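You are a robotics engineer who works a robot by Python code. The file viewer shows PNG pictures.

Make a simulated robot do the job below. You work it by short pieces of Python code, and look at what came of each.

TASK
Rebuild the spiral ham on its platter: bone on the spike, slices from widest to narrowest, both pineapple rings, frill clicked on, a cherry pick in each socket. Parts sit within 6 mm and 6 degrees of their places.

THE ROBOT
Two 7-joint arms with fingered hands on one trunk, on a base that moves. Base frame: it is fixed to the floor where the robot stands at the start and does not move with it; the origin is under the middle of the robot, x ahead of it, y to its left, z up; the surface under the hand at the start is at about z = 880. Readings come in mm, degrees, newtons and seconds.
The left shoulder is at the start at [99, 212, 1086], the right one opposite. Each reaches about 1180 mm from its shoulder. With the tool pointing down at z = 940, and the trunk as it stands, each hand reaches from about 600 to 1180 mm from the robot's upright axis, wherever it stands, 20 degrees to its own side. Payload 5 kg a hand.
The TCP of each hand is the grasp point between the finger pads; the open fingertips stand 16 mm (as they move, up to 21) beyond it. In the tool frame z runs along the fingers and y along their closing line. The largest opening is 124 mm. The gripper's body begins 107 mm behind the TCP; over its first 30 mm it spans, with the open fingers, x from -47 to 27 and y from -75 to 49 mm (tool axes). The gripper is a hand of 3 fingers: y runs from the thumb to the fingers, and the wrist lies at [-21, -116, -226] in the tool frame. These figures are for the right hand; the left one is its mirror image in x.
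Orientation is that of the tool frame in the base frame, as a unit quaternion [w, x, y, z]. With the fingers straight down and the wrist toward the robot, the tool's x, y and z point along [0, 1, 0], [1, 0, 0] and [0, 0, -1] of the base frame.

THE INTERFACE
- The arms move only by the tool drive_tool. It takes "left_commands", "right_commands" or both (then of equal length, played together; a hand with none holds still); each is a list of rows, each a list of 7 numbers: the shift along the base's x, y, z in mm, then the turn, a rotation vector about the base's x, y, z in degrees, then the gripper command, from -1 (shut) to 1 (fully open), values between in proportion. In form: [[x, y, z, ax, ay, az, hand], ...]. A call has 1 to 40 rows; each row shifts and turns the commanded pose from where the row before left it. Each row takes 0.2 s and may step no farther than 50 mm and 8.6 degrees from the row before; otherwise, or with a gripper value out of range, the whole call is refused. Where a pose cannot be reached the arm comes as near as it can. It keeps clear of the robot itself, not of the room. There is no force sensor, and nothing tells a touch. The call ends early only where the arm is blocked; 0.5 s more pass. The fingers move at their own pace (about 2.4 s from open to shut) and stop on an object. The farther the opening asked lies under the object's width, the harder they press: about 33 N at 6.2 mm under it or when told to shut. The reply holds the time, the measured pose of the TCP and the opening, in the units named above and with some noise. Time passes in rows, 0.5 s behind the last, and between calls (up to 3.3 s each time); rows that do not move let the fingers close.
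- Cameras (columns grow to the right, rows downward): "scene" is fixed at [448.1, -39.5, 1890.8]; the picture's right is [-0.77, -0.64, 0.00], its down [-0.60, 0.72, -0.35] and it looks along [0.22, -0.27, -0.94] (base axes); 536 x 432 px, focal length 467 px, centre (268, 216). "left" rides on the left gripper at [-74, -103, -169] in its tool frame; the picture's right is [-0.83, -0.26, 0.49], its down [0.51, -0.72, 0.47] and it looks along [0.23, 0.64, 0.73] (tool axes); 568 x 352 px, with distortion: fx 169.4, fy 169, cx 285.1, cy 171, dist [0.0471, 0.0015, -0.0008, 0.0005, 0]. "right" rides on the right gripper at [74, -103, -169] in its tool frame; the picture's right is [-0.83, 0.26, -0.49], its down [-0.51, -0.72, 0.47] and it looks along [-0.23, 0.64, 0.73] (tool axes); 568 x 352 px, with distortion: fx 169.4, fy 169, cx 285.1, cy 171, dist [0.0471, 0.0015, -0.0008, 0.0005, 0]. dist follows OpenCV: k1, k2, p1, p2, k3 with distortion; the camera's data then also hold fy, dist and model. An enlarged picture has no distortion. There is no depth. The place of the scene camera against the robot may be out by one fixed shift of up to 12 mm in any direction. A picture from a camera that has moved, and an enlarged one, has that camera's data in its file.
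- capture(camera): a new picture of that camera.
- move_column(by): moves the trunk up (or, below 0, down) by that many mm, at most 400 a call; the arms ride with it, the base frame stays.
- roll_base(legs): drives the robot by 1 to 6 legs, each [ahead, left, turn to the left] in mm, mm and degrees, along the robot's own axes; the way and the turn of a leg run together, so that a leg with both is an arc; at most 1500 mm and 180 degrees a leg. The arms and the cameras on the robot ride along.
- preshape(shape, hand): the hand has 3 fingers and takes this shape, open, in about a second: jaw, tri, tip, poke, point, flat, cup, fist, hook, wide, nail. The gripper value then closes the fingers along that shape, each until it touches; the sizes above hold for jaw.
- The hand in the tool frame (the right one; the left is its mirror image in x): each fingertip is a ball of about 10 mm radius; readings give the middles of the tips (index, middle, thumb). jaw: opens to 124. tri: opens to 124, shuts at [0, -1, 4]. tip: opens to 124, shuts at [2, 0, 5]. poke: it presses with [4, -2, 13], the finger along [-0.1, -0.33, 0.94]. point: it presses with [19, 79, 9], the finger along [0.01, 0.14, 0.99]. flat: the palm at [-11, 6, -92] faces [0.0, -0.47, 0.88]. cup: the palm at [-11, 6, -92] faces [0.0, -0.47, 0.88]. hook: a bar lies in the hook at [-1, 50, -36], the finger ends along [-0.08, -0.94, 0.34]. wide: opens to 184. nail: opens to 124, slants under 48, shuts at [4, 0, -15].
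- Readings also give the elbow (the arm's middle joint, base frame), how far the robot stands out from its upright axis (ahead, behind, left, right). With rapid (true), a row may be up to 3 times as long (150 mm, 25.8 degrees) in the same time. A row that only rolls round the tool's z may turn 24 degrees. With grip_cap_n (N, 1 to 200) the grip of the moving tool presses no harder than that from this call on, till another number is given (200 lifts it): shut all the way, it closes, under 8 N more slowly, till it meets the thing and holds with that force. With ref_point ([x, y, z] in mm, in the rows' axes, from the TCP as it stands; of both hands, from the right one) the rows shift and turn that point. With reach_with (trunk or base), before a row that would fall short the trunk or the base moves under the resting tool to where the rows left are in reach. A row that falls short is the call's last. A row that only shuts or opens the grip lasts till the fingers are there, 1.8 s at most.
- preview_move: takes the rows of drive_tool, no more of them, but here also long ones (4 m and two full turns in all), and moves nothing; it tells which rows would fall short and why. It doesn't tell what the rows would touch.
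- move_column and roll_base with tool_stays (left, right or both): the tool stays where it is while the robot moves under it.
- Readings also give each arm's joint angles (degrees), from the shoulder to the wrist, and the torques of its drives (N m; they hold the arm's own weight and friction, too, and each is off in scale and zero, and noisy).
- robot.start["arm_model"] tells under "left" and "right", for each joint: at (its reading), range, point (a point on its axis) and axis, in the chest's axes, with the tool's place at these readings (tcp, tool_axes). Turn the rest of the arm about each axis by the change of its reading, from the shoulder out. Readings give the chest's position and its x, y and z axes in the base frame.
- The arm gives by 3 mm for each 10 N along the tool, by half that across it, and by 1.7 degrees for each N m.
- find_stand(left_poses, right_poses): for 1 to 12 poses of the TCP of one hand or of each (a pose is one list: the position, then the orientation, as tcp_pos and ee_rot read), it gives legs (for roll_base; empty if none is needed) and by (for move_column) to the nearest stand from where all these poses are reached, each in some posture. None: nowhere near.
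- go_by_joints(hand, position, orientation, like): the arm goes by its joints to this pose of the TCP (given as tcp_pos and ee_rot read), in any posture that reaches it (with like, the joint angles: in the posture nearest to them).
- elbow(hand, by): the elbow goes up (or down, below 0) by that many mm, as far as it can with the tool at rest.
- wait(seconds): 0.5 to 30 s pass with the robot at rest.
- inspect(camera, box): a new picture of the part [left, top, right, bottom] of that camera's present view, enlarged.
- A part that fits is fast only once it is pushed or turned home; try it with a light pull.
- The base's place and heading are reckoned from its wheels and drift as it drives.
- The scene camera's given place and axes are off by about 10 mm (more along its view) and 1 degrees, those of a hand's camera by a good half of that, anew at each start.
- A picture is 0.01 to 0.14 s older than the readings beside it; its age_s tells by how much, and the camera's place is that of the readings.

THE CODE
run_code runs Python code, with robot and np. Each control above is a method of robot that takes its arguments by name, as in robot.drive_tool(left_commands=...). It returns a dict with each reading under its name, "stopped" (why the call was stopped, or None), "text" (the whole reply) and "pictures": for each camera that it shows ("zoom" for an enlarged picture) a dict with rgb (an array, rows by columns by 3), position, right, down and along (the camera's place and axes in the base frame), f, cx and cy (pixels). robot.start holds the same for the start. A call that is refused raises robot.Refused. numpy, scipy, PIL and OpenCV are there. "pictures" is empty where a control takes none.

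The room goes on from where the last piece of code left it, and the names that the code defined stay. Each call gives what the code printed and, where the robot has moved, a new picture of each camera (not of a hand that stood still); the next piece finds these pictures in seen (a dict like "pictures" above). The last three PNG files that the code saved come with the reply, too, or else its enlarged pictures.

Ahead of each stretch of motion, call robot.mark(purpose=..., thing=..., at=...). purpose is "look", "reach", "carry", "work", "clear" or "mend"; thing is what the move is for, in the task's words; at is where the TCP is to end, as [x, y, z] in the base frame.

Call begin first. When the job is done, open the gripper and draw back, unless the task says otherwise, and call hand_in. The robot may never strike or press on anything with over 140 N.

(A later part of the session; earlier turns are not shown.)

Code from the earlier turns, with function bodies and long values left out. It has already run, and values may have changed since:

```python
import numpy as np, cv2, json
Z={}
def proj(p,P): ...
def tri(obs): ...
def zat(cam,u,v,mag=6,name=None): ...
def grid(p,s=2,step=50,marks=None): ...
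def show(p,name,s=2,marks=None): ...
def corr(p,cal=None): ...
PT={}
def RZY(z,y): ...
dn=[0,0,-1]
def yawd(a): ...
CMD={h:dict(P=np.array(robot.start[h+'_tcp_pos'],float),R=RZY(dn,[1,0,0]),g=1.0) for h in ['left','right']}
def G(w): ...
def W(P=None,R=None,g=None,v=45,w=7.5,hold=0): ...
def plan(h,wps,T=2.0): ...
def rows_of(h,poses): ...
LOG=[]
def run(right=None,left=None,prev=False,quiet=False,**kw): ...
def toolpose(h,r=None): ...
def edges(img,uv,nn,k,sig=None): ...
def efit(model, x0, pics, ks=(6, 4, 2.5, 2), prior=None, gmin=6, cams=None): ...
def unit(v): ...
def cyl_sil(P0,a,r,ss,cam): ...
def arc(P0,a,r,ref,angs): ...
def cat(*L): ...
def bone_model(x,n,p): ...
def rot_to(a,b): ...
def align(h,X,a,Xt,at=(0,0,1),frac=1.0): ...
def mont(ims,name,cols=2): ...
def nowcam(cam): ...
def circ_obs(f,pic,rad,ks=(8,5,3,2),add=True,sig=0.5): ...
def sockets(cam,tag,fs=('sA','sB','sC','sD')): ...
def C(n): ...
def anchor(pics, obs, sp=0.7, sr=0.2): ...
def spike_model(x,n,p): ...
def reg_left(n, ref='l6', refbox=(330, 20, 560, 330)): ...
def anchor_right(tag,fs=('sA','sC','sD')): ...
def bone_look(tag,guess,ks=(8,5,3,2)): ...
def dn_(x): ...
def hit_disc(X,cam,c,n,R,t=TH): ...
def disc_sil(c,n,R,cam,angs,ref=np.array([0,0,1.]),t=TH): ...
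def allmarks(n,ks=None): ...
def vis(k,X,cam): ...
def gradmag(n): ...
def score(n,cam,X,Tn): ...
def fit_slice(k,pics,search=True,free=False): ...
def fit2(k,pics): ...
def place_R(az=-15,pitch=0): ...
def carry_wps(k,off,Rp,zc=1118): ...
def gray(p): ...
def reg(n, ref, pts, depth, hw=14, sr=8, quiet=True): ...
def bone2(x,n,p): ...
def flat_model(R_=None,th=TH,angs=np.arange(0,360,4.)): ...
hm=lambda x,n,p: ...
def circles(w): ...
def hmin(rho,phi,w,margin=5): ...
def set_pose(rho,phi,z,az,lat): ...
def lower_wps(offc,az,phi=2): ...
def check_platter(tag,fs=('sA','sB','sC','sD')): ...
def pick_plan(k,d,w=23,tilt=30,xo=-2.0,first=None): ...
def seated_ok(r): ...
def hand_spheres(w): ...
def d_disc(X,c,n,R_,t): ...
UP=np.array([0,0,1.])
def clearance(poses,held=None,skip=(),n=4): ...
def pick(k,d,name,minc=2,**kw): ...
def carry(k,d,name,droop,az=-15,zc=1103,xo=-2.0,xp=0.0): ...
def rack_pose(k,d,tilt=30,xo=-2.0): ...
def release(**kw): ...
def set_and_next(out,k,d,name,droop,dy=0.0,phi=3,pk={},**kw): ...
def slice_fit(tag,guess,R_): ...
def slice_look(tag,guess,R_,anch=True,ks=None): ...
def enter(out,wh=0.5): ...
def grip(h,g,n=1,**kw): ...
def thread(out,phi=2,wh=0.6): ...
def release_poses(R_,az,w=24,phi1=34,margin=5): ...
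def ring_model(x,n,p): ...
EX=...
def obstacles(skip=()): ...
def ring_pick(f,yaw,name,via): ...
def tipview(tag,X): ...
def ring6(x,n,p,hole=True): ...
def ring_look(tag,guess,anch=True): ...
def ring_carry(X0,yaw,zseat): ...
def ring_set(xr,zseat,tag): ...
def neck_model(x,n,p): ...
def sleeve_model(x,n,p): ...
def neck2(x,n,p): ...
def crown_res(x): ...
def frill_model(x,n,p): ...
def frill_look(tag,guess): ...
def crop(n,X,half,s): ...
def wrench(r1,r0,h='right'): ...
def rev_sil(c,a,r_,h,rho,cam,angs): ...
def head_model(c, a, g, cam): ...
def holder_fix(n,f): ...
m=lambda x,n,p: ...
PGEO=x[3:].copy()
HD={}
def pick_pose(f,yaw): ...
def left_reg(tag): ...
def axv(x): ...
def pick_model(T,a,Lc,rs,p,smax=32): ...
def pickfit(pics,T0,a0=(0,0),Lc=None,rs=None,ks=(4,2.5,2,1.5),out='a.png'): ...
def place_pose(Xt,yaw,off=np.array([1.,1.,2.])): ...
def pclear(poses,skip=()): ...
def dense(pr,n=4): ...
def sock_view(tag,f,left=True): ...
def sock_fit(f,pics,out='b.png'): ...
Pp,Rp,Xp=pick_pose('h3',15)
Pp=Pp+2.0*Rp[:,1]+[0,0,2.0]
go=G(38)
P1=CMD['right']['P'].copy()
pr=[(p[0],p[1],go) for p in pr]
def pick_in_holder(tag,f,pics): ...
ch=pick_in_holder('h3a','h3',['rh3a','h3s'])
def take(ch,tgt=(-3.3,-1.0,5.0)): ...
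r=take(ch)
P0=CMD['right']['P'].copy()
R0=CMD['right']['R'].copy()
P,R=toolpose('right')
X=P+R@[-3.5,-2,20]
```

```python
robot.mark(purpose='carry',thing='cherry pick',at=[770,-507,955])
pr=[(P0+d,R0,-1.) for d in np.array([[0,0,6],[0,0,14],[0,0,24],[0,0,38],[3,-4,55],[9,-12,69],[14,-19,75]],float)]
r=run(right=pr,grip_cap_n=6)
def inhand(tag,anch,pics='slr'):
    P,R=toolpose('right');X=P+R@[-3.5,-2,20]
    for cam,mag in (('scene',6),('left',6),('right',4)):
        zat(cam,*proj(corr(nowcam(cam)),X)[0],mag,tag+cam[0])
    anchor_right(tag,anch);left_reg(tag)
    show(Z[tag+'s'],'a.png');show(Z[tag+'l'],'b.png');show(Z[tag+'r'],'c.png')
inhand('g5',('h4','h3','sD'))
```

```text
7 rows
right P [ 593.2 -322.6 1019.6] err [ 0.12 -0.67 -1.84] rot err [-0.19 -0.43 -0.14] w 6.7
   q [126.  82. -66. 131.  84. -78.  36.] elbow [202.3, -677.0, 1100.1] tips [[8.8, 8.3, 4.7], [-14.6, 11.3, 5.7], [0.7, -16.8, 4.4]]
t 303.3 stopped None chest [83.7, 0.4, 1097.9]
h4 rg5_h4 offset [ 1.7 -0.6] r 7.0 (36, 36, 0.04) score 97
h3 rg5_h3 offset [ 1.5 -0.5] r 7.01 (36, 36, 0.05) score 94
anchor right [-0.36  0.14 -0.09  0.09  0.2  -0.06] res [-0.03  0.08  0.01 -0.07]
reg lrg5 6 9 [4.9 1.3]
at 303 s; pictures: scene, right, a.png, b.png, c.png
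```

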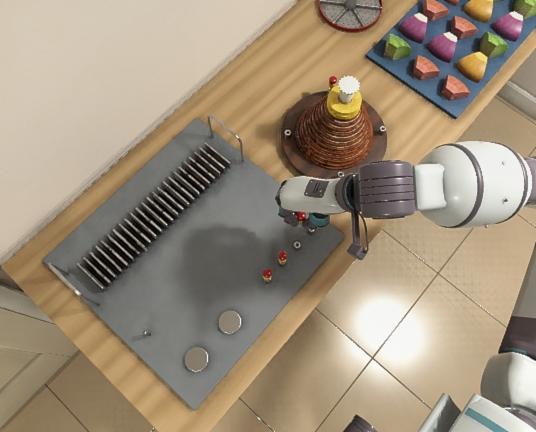

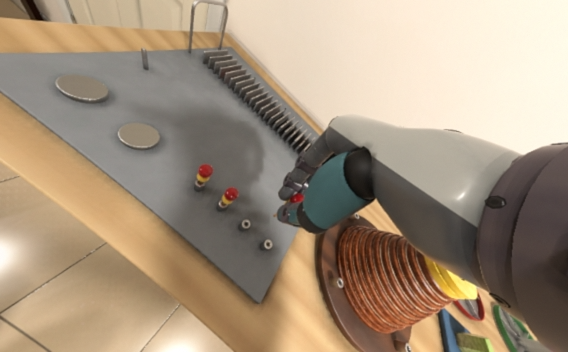

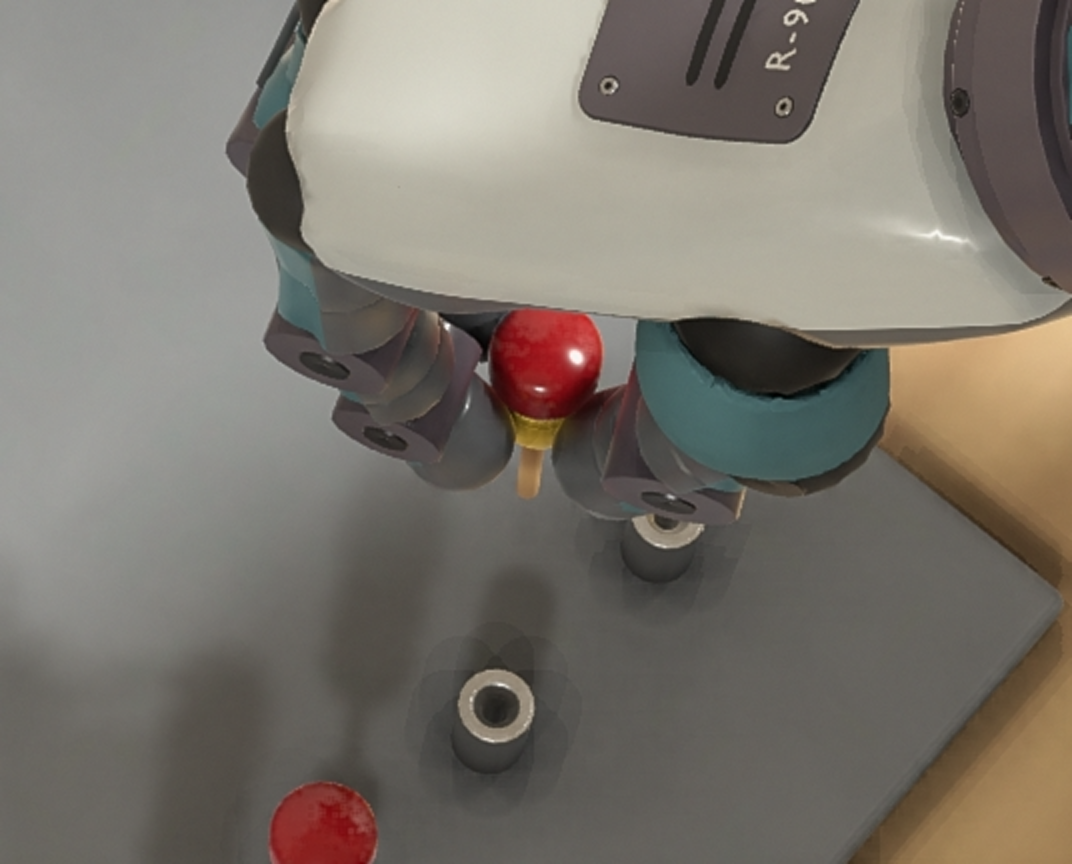

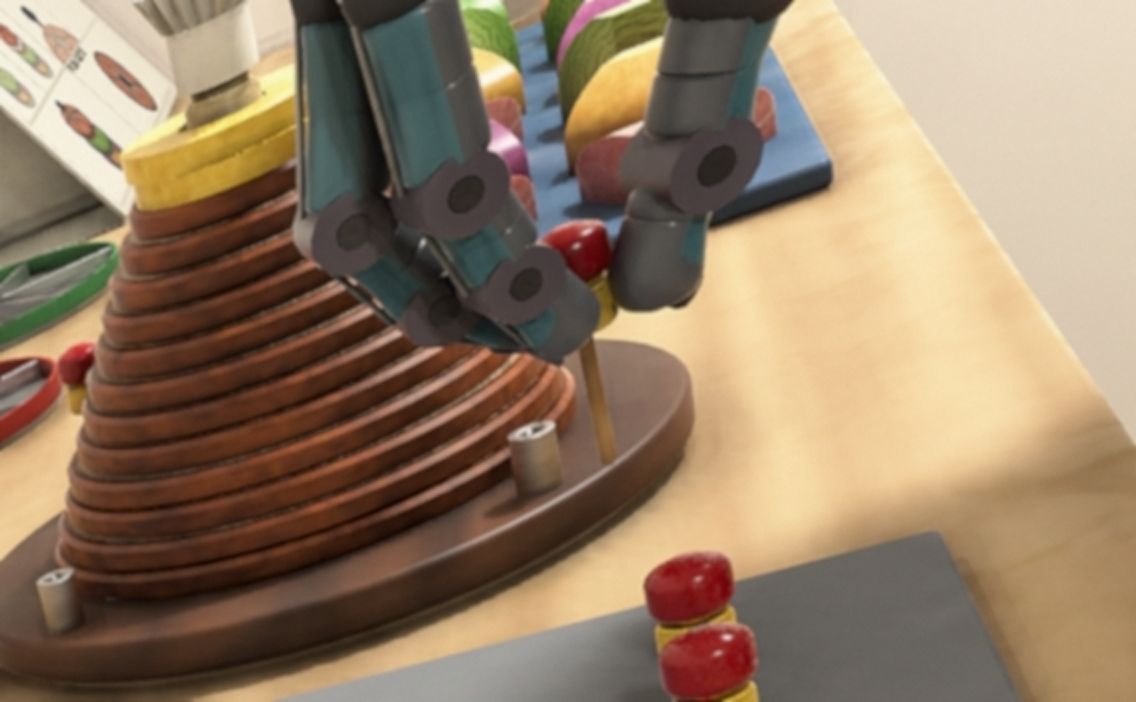

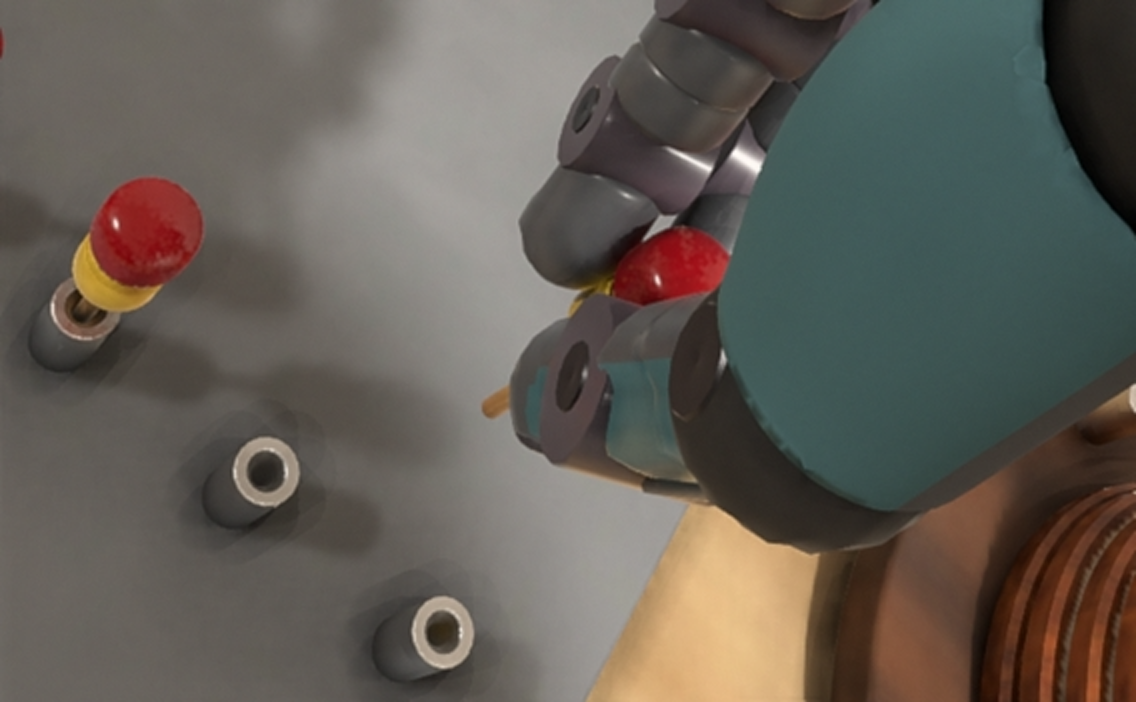

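```python
T0,res=tri([(C('g5s'),528/2,490/2),(C('g5l'),608/2,457/2),(C('g5r'),490/2,409/2)]);print(T0,res)
T,a,x=pickfit(['g5s','g5l','g5r'],T0-[0,0,1.5],(2,-2),Lc=61.2,rs=1.85)
P,R=toolpose('right');INH=dict(T=R.T@(T-P),a=R.T@a)
for yaw in (-5,-10,-15,-20,-25,-30):
    Ps,Rs=place_pose(PT['sA']+[0,0,-22],yaw,np.zeros(3));print(yaw,end=' ');clearance([(Ps,Rs,-1.),(Ps,Rs,G(38))],skip=('h4','h3','sA'))
```

```text
[ 592.1 -327.4  967.3] [0.3, 0.2, 0.4]
tip [ 592.15 -327.48  965.46] tilt deg [ 2.82 -0.92] Lc,rs [61.14  1.84] {'g5s': (80, 99, 0.2), 'g5l': (65, 99, 0.18), 'g5r': (53, 99, 0.19)}
 in tool: tip [-4.17 -2.61 54.15] cherry [-6.2   0.43 -6.88]
-5 clearance [('st3', (12.5, 1)), ('st2', (14.2, 1)), ('st4', (14.8, 1)), ('st5', (16.8, 1))]
-10 clearance [('st3', (15.1, 1)), ('st2', (16.1, 1)), ('st4', (17.7, 1)), ('st5', (20.0, 1))]
-15 clearance [('st3', (17.7, 1)), ('st2', (18.2, 1)), ('st4', (20.6, 1)), ('st5', (23.2, 1))]
-20 clearance [('st3', (20.4, 1)), ('st2', (20.5, 1)), ('st4', (23.5, 1)), ('st1', (24.9, 1))]
-25 clearance [('st3', (20.1, 0)), ('st2', (20.7, 0)), ('st4', (24.0, 0)), ('st1', (25.6, 0))]
-30 clearance [('st3', (18.9, 0)), ('st2', (19.7, 0)), ('st4', (22.8, 0)), ('st1', (24.8, 0))]
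at 303 s; pictures: a.png
```

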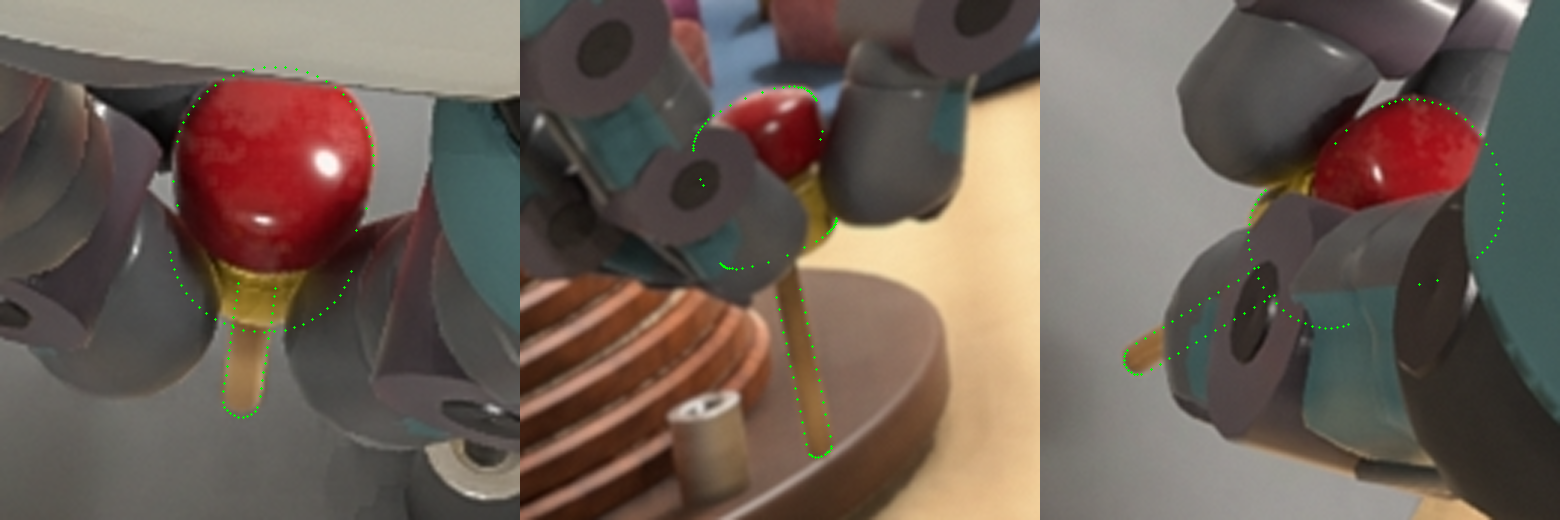

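```python
Pt,Rt=place_pose(PT['sA']+[0,0,8],-18,np.array([0,0.7,2]))
pr=plan('right',[W([690,-420,1025],RZY(dn,yawd(-2)),v=40),W(Pt+[0,3,27],Rt,v=36),W(Pt+[0,0,16],Rt,v=14),W(Pt,Rt,v=10)],2.0)
c1=clearance(dense(pr),skip=('h4','h3'));pclear(dense(pr),skip=('h4','h3'))
pv=robot.preview_move(right_commands=rows_of('right',pr));print(pv['text'][:200])
if c1>12 and 'short' not in pv['text']:
    robot.mark(purpose='carry',thing='cherry pick',at=[float(v) for v in np.round(Pt-[0,0,32])])
    r=run(right=pr,grip_cap_n=6)
    X=sock_view('g6','sA',True)
    show(Z['g6s'],'a.png');show(Z['g6l'],'b.png');show(Z['g6r'],'c.png')
```

```text
clearance [('st5', (33.7, 47)), ('st4', (35.6, 47)), ('st6', (36.1, 47)), ('st3', (40.0, 47))]
pick clearance [('sA', (8.0, 47)), ('st1', (25.5, 47)), ('st2', (27.7, 43)), ('st0', (28.3, 47))]
every row is in reach
right fingertips at the last pose, as now bent (base frame): [[782.0, -496.0, 981.0], [779.0, -520.0, 982.0], [756.0, -496.0, 981.0]]
12 rows
right P [ 771.7 -502.4  985.5] err [-0.12 -1.74 -2.68] rot err [-0.52 -0.08 -0.33] w 7.5
   q [123.  74. -72. 105.  62. -80.  47.] elbow [266.0, -662.5, 1085.2] tips [[6.9, 8.7, 5.1], [-15.4, 11.9, 4.3], [0.4, -17.4, 3.0]]
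t 306.1 stopped None chest [83.7, 0.5, 1097.8]
at 306 s; pictures: scene, right, a.png, b.png, c.png
```

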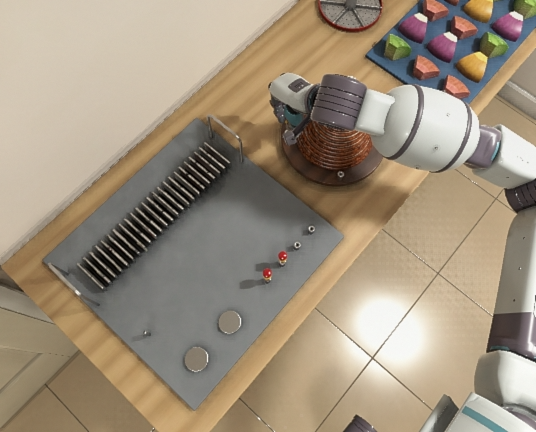

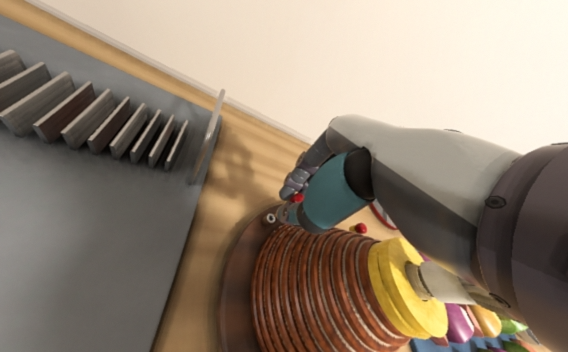

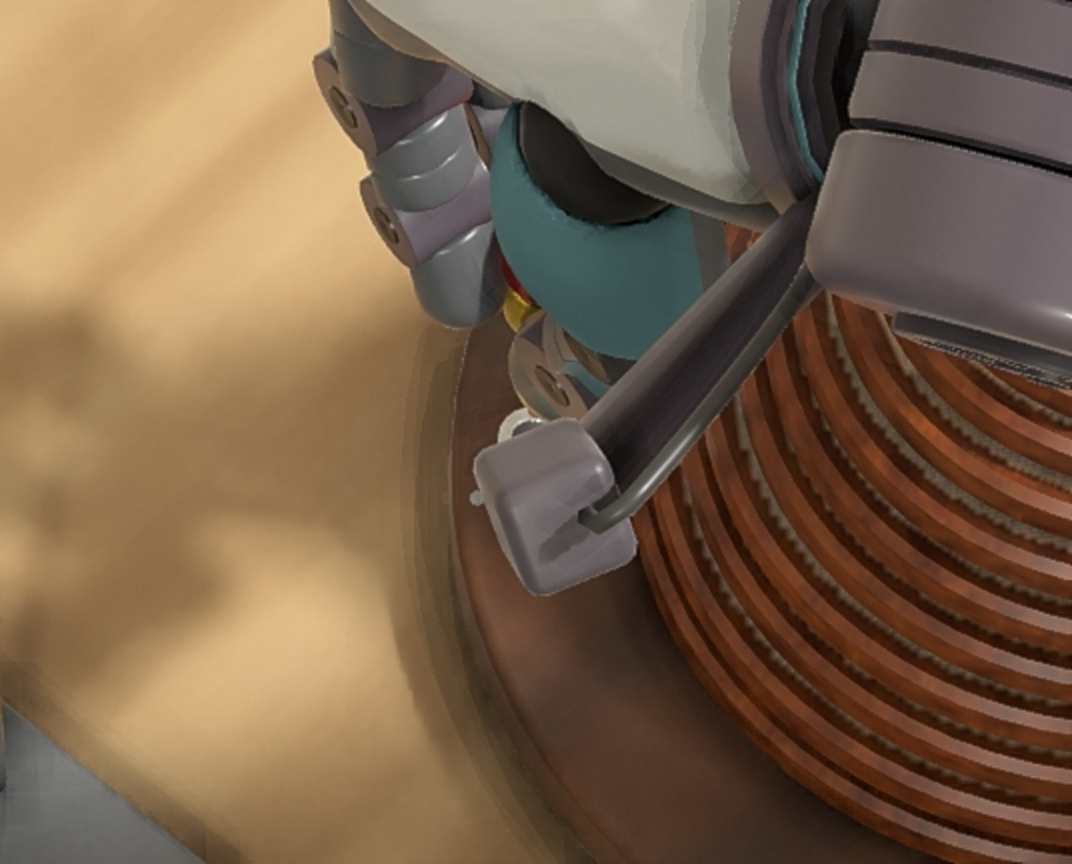

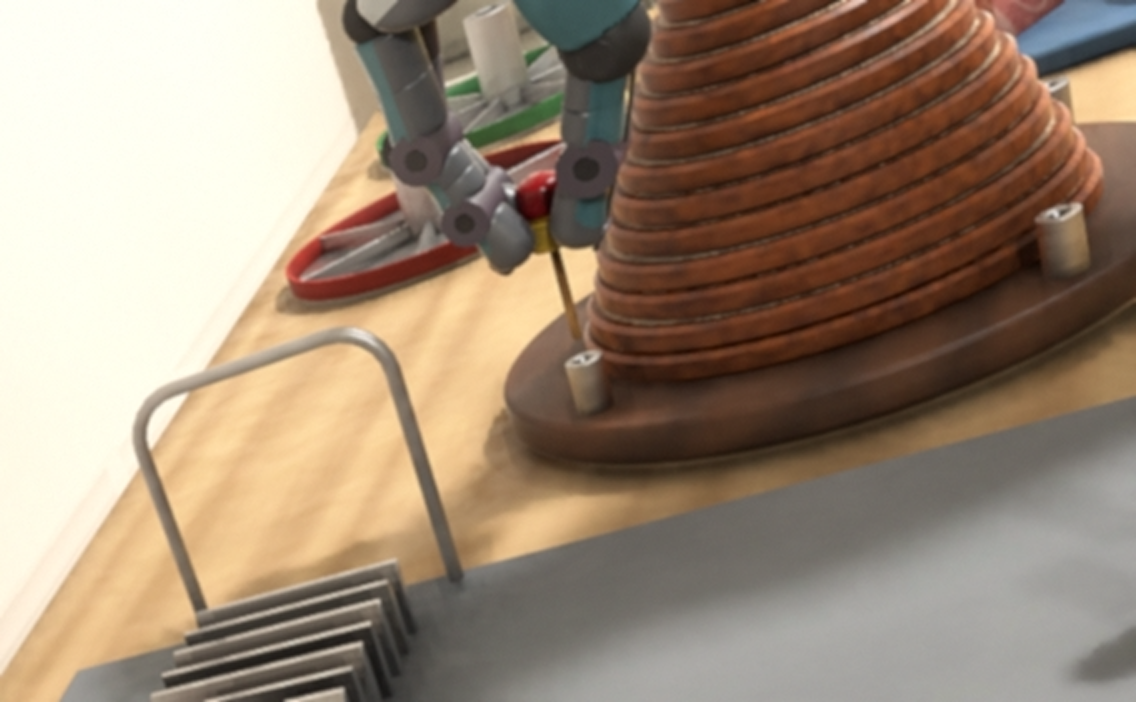

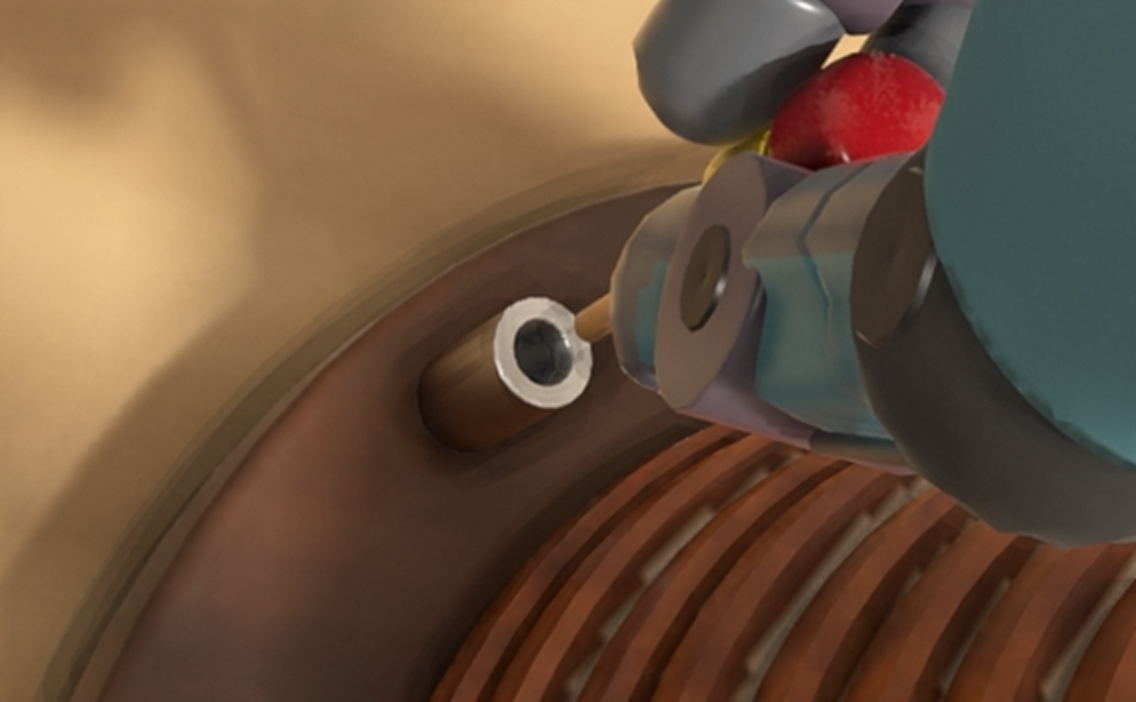

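```python
def over(tag,f,pics,anch):
    anchor_right(tag,anch)
    if tag+'l' in pics: left_reg(tag)
    sock_fit(f,pics)
    P,R=toolpose('right');T0=P+R@INH['T'];a0=R@INH['a'];print('expected',T0-PT[f],np.degrees(a0[:2]))
    T,a,x=pickfit(pics,T0,a0[:2]*100,Lc=61.2,rs=1.85)
    print('tip - socket',T-PT[f])
    ims=[]
    for n in pics:
        p=C(n);uv=np.concatenate([proj(p,arc(PT[f],UP,7.05,np.array([1.,0,0]),np.arange(0,360,30))[0]),proj(p,PT[f]+np.outer(np.arange(0,44,4),UP))])
        c=uv.mean(0);h=int(max(np.ptp(uv,axis=0))/2+20)
        im=cv2.copyMakeBorder(Z[n]['rgb'],200,200,200,200,cv2.BORDER_CONSTANT);u0,v0=int(c[0])-h,int(c[1])-h
        im=cv2.resize(im[v0+200:v0+200+2*h,u0+200:u0+200+2*h],(520,520),interpolation=cv2.INTER_CUBIC).copy()
        for u,v in uv: cv2.circle(im,(int((u-u0)*260/h),int((v-v0)*260/h)),1,(0,255,0),-1)
        ims.append(im)
    from PIL import Image
    Image.fromarray(np.concatenate(ims,1)).save('b.png')
    return T,a
T,a=over('g6','sA',['g6l','g6r'],('sA',))
```

```text
sA rg6_sA offset [0.8 0.3] r 7.0 (34, 36, 0.04) score 104
anchor right [-0.26 -0.13 -0.02 -0.04  0.09 -0.06] res [0.01 0.02]
reg lrg6 5 6 [5.9 1.8]
g6l socket [-0.1 -1.1] {'g6l': (25, 36, 0.33)}
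g6r socket [0. 0.] {'g6r': (34, 36, 0.07)}
expected [-0.1 -1.5  7.4] [-0.1  0.5]
tip [ 770.   -507.55  933.13] tilt deg [-0.16  0.41] Lc,rs [60.03  1.84] {'g6l': (65, 99, 0.24), 'g6r': (49, 99, 0.19)}
 in tool: tip [-3.26 -2.83 52.47] cherry [-5.39  0.12 -7.44]
tip - socket [-0.1 -0.5  9. ]
at 306 s; pictures: a.png, b.png
```

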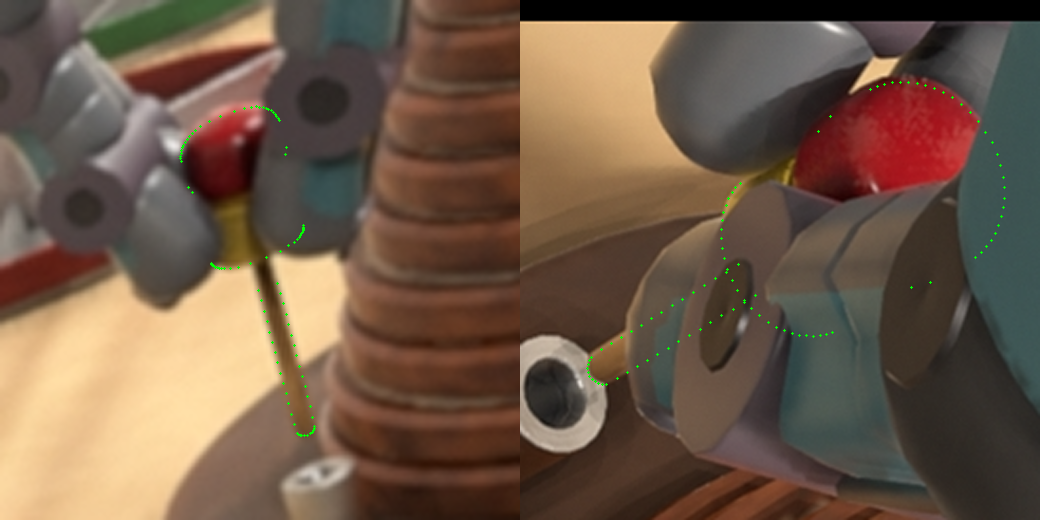

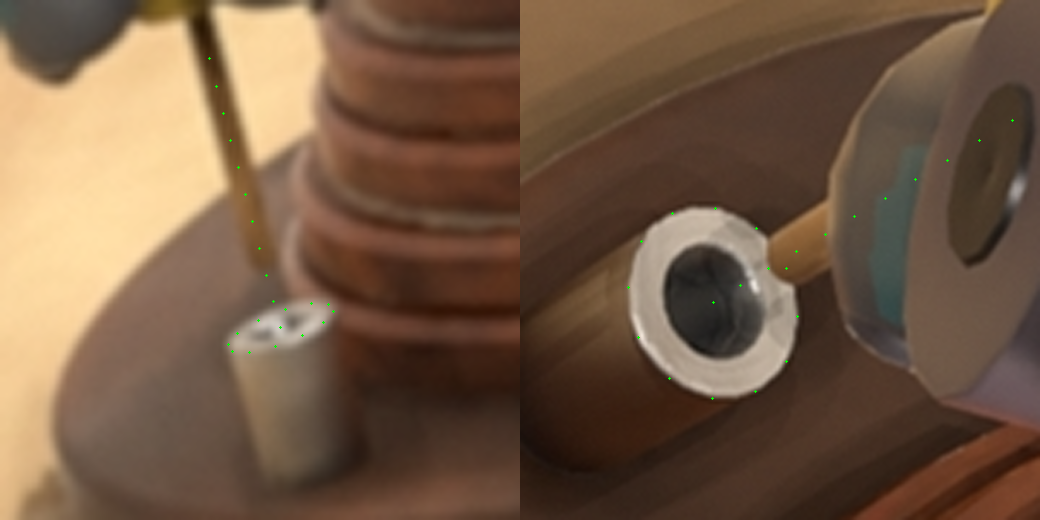

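```python
def insert(f,T,depth=22.3,dxy=None):
    c=CMD['right'];P0=c['P'].copy();R0=c['R'].copy();z0=toolpose('right')[0][2]
    d=PT[f]-T;D=-d[2]+depth;d[2]=0
    if dxy is not None: d[:2]=dxy
    pr=[(P0+d*min(1,(i+1)/2)+[0,0,-D*s],R0,-1.) for i,s in enumerate((.1,.23,.39,.57,.75,.9,1.))]
    r=run(right=pr,grip_cap_n=6);print('asked',round(D,1),'went',round(z0-r['right_tcp_pos'][2],1));return r
r=insert('sA',T,22.0,[0.1,0.9])
X=sock_view('g7','sA',True);left_reg('g7')
show(Z['g7l'],'b.png',marks=[proj(C('g7l'),PT['sA']+np.outer([0,20,39.7],UP))]);show(Z['g7r'],'c.png')
```

```text
7 rows
right P [ 771.4 -500.9  956. ] err [-0.52 -1.14 -1.19] rot err [-0.52 -0.08 -0.33] w 7.5
   q [120.  75. -72. 106.  60. -77.  49.] elbow [256.0, -666.3, 1079.8] tips [[6.9, 8.7, 5.1], [-15.4, 11.9, 4.3], [0.4, -17.4, 3.0]]
t 307.8 stopped None chest [83.7, 0.5, 1097.8]
asked 31.0 went 29.5
reg lrg7 5 6 [6.  1.8]
at 308 s; pictures: scene, right, b.png, c.png
```

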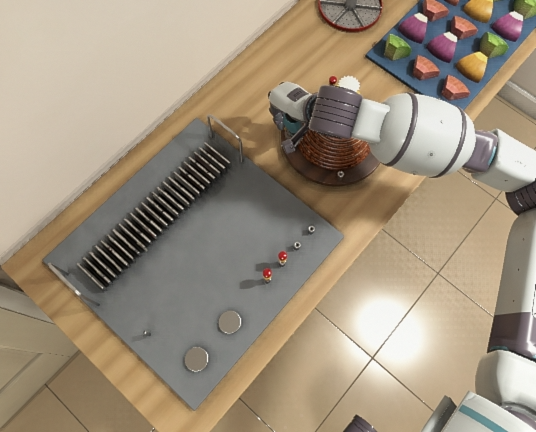

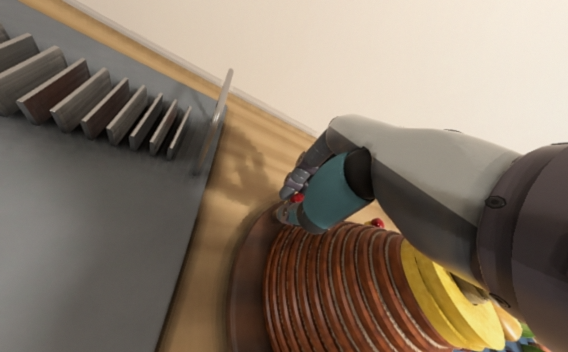

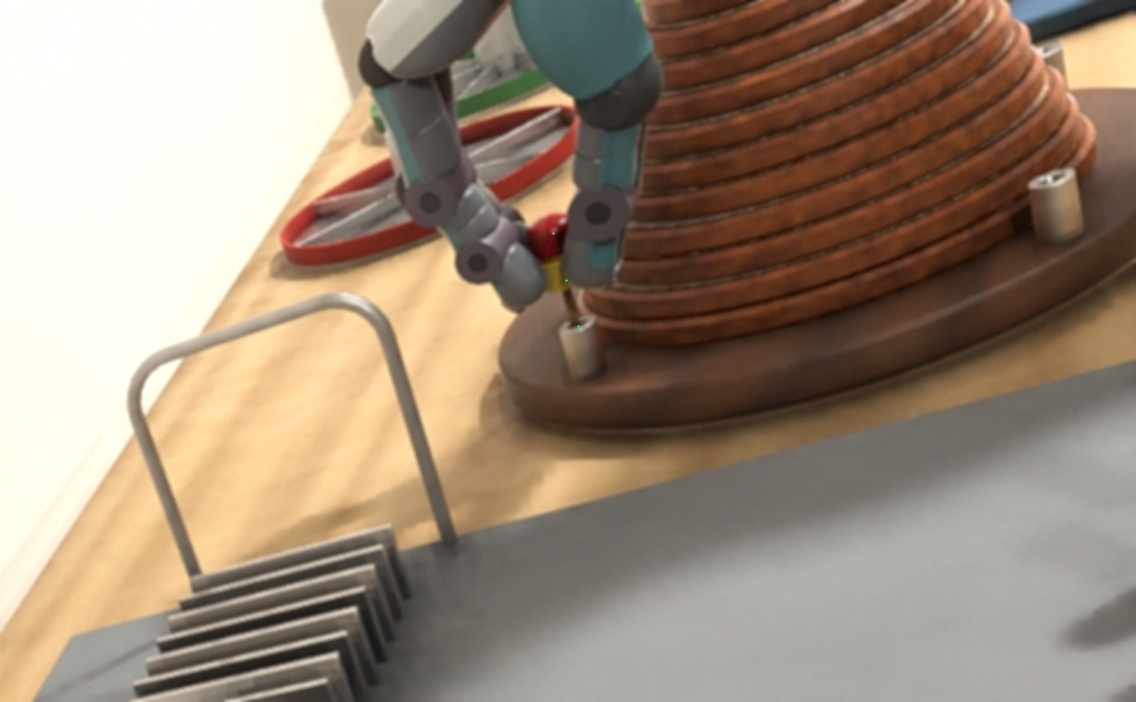

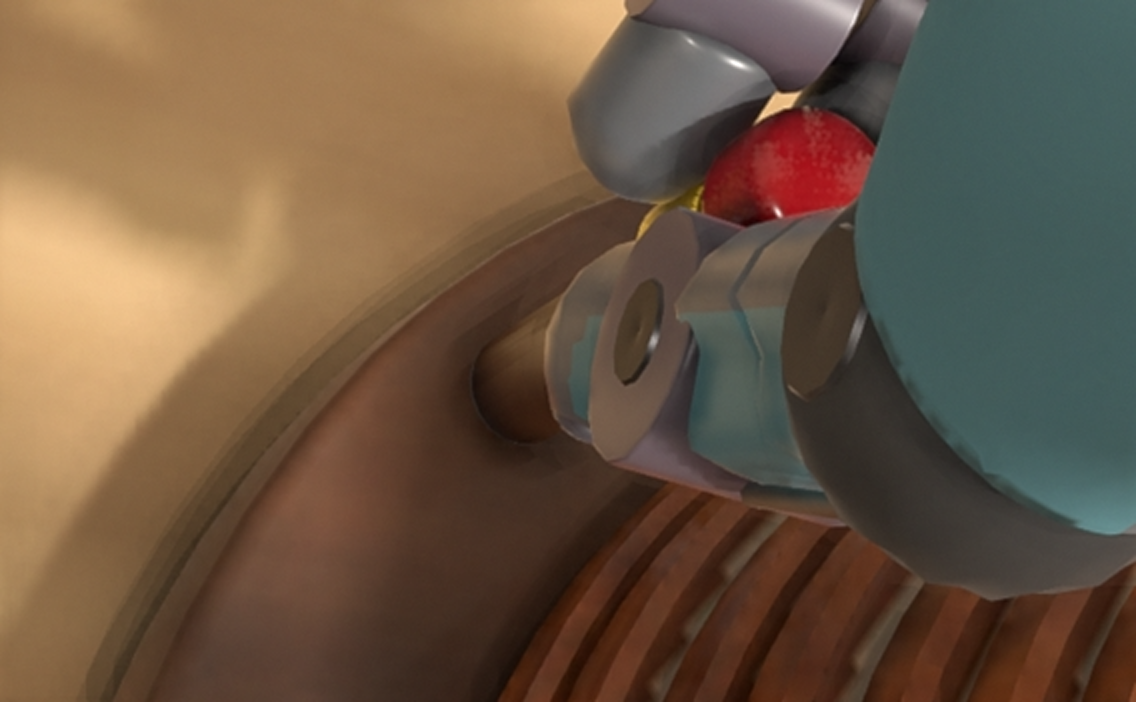

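```python
EX['pA']=(PT['sA']+[0,0,33],UP,10.,28.)
P1=CMD['right']['P'].copy();R0=CMD['right']['R'].copy()
Pp,Rp,Xp=pick_pose('h2',5);Pp=Pp+1.0*Rp[:,1]+1.0*Rp[:,0]+[0,0,2.7];print(Pp)
pr=plan('right',[W(P1+[0,2,45],R0,go,v=22),W([715,-435,1022],RZY(dn,yawd(-10)),v=40),W(Pp+[3,-5,58],Rp,v=42),W(Pp+[0,0,22],Rp,v=22),W(Pp,Rp,v=12)],2.0)
pr=[(p[0],p[1],go) for p in pr]
sk=('h4','h3','h2')
c1=clearance(dense(pr),skip=sk+('pA',),n=5);c2=clearance(dense(pr)[12:],skip=sk,n=5);c3=clearance(dense(pr)[:-14],skip=('h4','h3','pA'),n=3)
pv=robot.preview_move(right_commands=rows_of('right',pr));print(pv['text'][:200])
if min(c1,c2)>10 and 'short' not in pv['text']:
    robot.mark(purpose='clear',thing='cherry pick',at=[float(v) for v in np.round(P1+[0,0,45])])
    r=run(right=[(P1,R0,go)],grip_cap_n=6)
    if r['right_gripper_width']>28:
        robot.mark(purpose='reach',thing='cherry pick',at=[float(v) for v in np.round(Pp)])
        r=run(right=pr)
        tipview('h2a',Xp)
        zat('scene',*proj(corr(nowcam('scene')),PT['sA']+[0,0,30])[0],6,'sAa');show(Z['sAa'],'b.png',marks=[proj(C('sAa'),PT['sA']+np.outer(np.arange(0,44,4),UP))])
        zat('scene',*proj(corr(nowcam('scene')),Xp)[0],6,'h2s');show(Z['h2s'],'c.png')
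        left_reg('h2a')
        ch=pick_in_holder('h2a','h2',['rh2a','h2s'])
```

```text
[ 581.5 -254.5  946.1]
clearance [('sA', (22.4, 0)), ('st3', (22.8, 3)), ('h1', (23.0, 54)), ('st4', (24.9, 3)), ('st2', (25.0, 3))]
clearance [('pA', (17.2, 0)), ('h1', (23.0, 42)), ('board', (41.1, 47)), ('st5', (44.0, 0)), ('st6', (44.0, 0))]
clearance [('h2', (16.0, 45)), ('sA', (22.4, 0)), ('st3', (22.8, 3))]
every row is in reach
right fingertips at the last pose, as now bent (base frame): [[589.0, -247.0, 939.0], [595.0, -270.0, 940.0], [564.0, -256.0, 941.0]]
1 rows
right P [ 771.3 -500.9  955.8] err [-0.62 -1.14 -1.39] rot err [-0.52 -0.08 -0.33] w 38.3
   q [120.  75. -72. 106.  60. -77.  49.] elbow [256.0, -666.3, 1079.8] tips [[7.7, 27.9, 5.1], [-15.8, 28.8, 4.6], [-0.9, -31.7, 4.2]]
t 309.3 stopped None chest [83.7, 0.5, 1097.8]
15 rows
right P [ 581.  -255.6  944.1] err [-0.46 -1.05 -2.04] rot err [-0.15 -0.33 -0.38] w 39.3
   q [123.  75. -72. 140.  68. -82.  60.] elbow [251.7, -667.3, 1084.1] tips [[8.4, 29.2, 6.0], [-15.8, 28.8, 4.6], [-0.1, -30.6, 3.8]]
t 312.6 stopped None chest [84.1, -0.6, 1094.0]
tips rel [[ 28.6  13.9  -0.7]
 [ 30.2 -10.2   0.8]
 [-30.3   0.6   1.2]]
reg lrh2a 6 10 [5.2 1.3]
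cherry [ 582.7 -256.8  953.4] {'rh2a': (50, 60, 0.2), 'h2s': (12, 60, 0.45)} chunk in tool [-1.6  0.8  4.8]
at 313 s; pictures: scene, right, b.png, c.png, a.png
```

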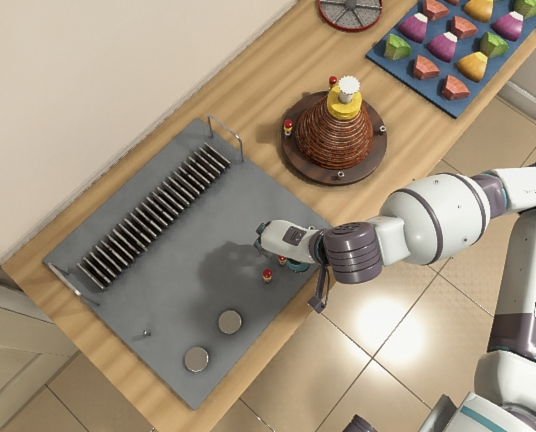

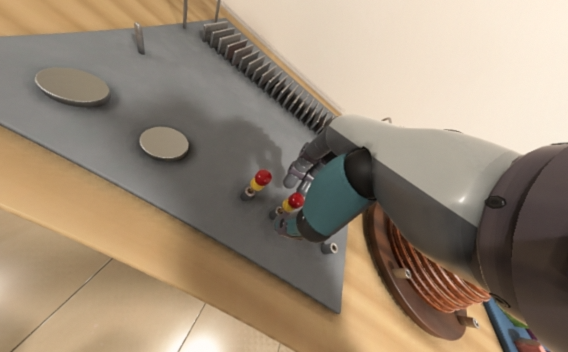

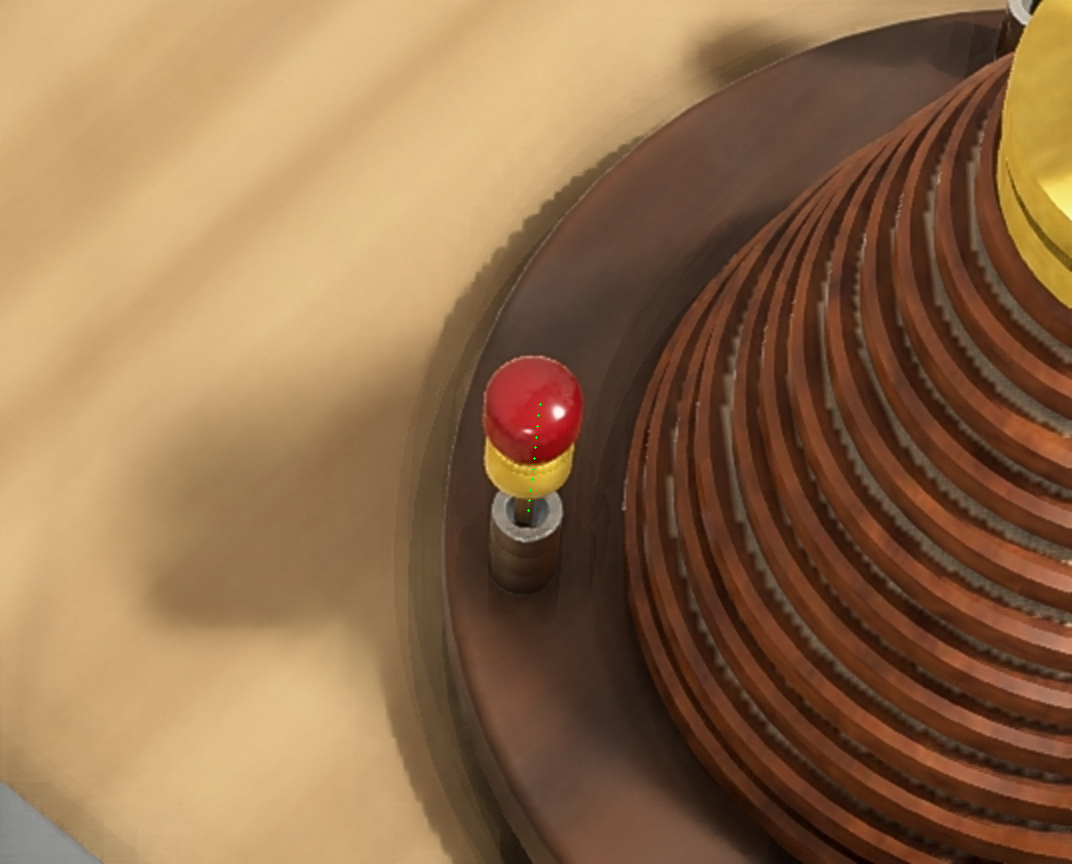

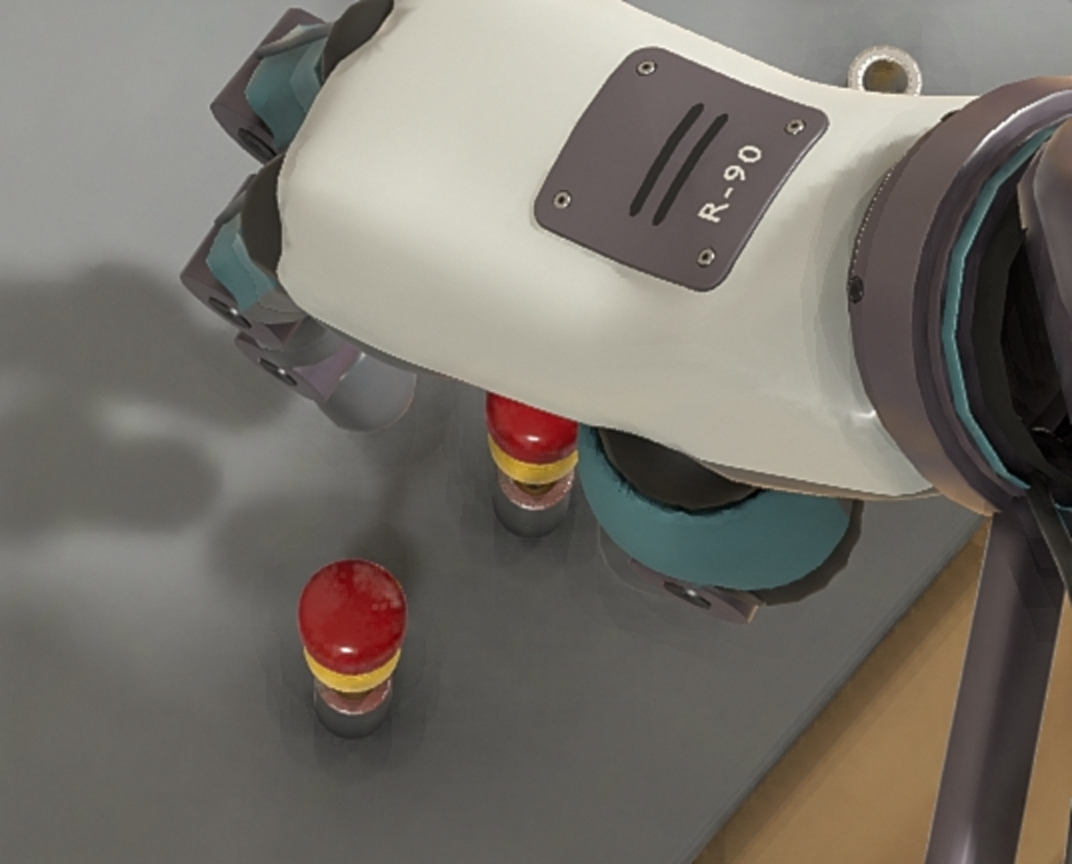

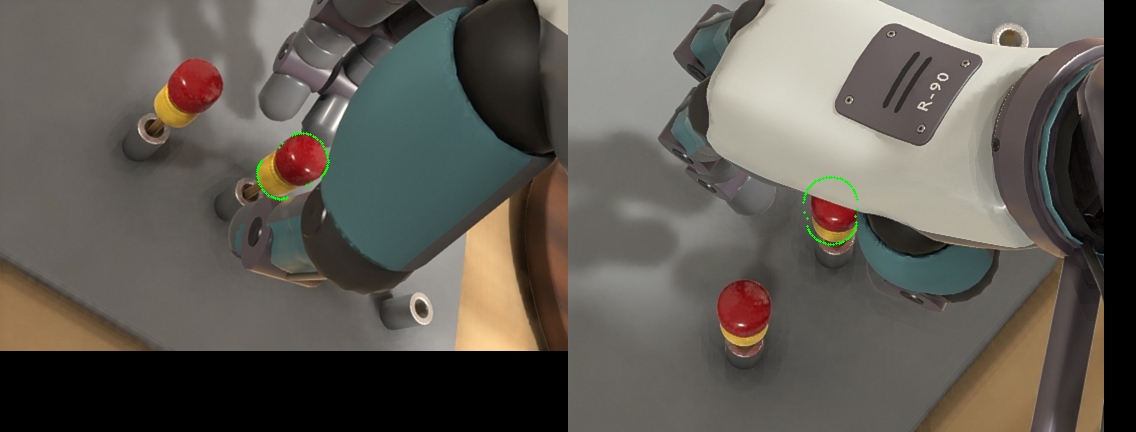

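```python
P0=CMD['right']['P'].copy();R0=CMD['right']['R'].copy()
r=run(right=[(P0,R0,-1.)],grip_cap_n=6)
tp=np.array(r['right_fingertips'])
if 4<r['right_gripper_width']<14 and tp[2,1]<-13:
    robot.mark(purpose='carry',thing='cherry pick',at=[604,-664,955])
    pr=[(P0+d,R0,-1.) for d in np.array([[0,0,6],[0,0,14],[0,0,24],[0,0,38],[0,-6,55],[-1,-20,69],[-2,-42,76],[-3,-60,78]],float)]
    r=run(right=pr,grip_cap_n=6)
    inhand('g8',('h2','h3','h4'))
```

```text
1 rows
right P [ 581.  -255.4  944.4] err [-0.46 -0.85 -1.74] rot err [-0.15 -0.33 -0.38] w 7.7
   q [123.  75. -72. 140.  68. -82.  60.] elbow [251.7, -667.3, 1084.1] tips [[8.5, 12.4, 6.2], [-16.4, 10.5, 4.8], [-0.6, -18.8, 4.5]]
t 314.5 stopped None chest [84.1, -0.6, 1094.0]
8 rows
right P [ 577.3 -315.3 1020.2] err [-1.16 -0.75 -3.94] rot err [-0.07 -0.25 -0.22] w 4.3
   q [127.  81. -64. 135.  80. -84.  49.] elbow [210.2, -681.1, 1096.4] tips [[8.7, 10.4, 4.7], [-14.4, 10.8, 4.9], [1.1, -16.9, 3.7]]
t 316.6 stopped None chest [84.0, -0.7, 1094.0]
h2 rg8_h2 offset [ 1.3 -0.7] r 6.97 (36, 36, 0.03) score 101
h3 rg8_h3 offset [ 1.7 -0.8] r 6.99 (36, 36, 0.04) score 102
h4 rg8_h4 offset [ 1.9 -0.8] r 6.98 (36, 36, 0.04) score 101
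anchor right [-0.37  0.23 -0.01  0.15  0.17 -0.17] res [ 0.04 -0.09 -0.11 -0.    0.03  0.1 ]
reg lrg8 5 8 [5.2 1.6]
at 317 s; pictures: scene, right, a.png, b.png, c.png
```

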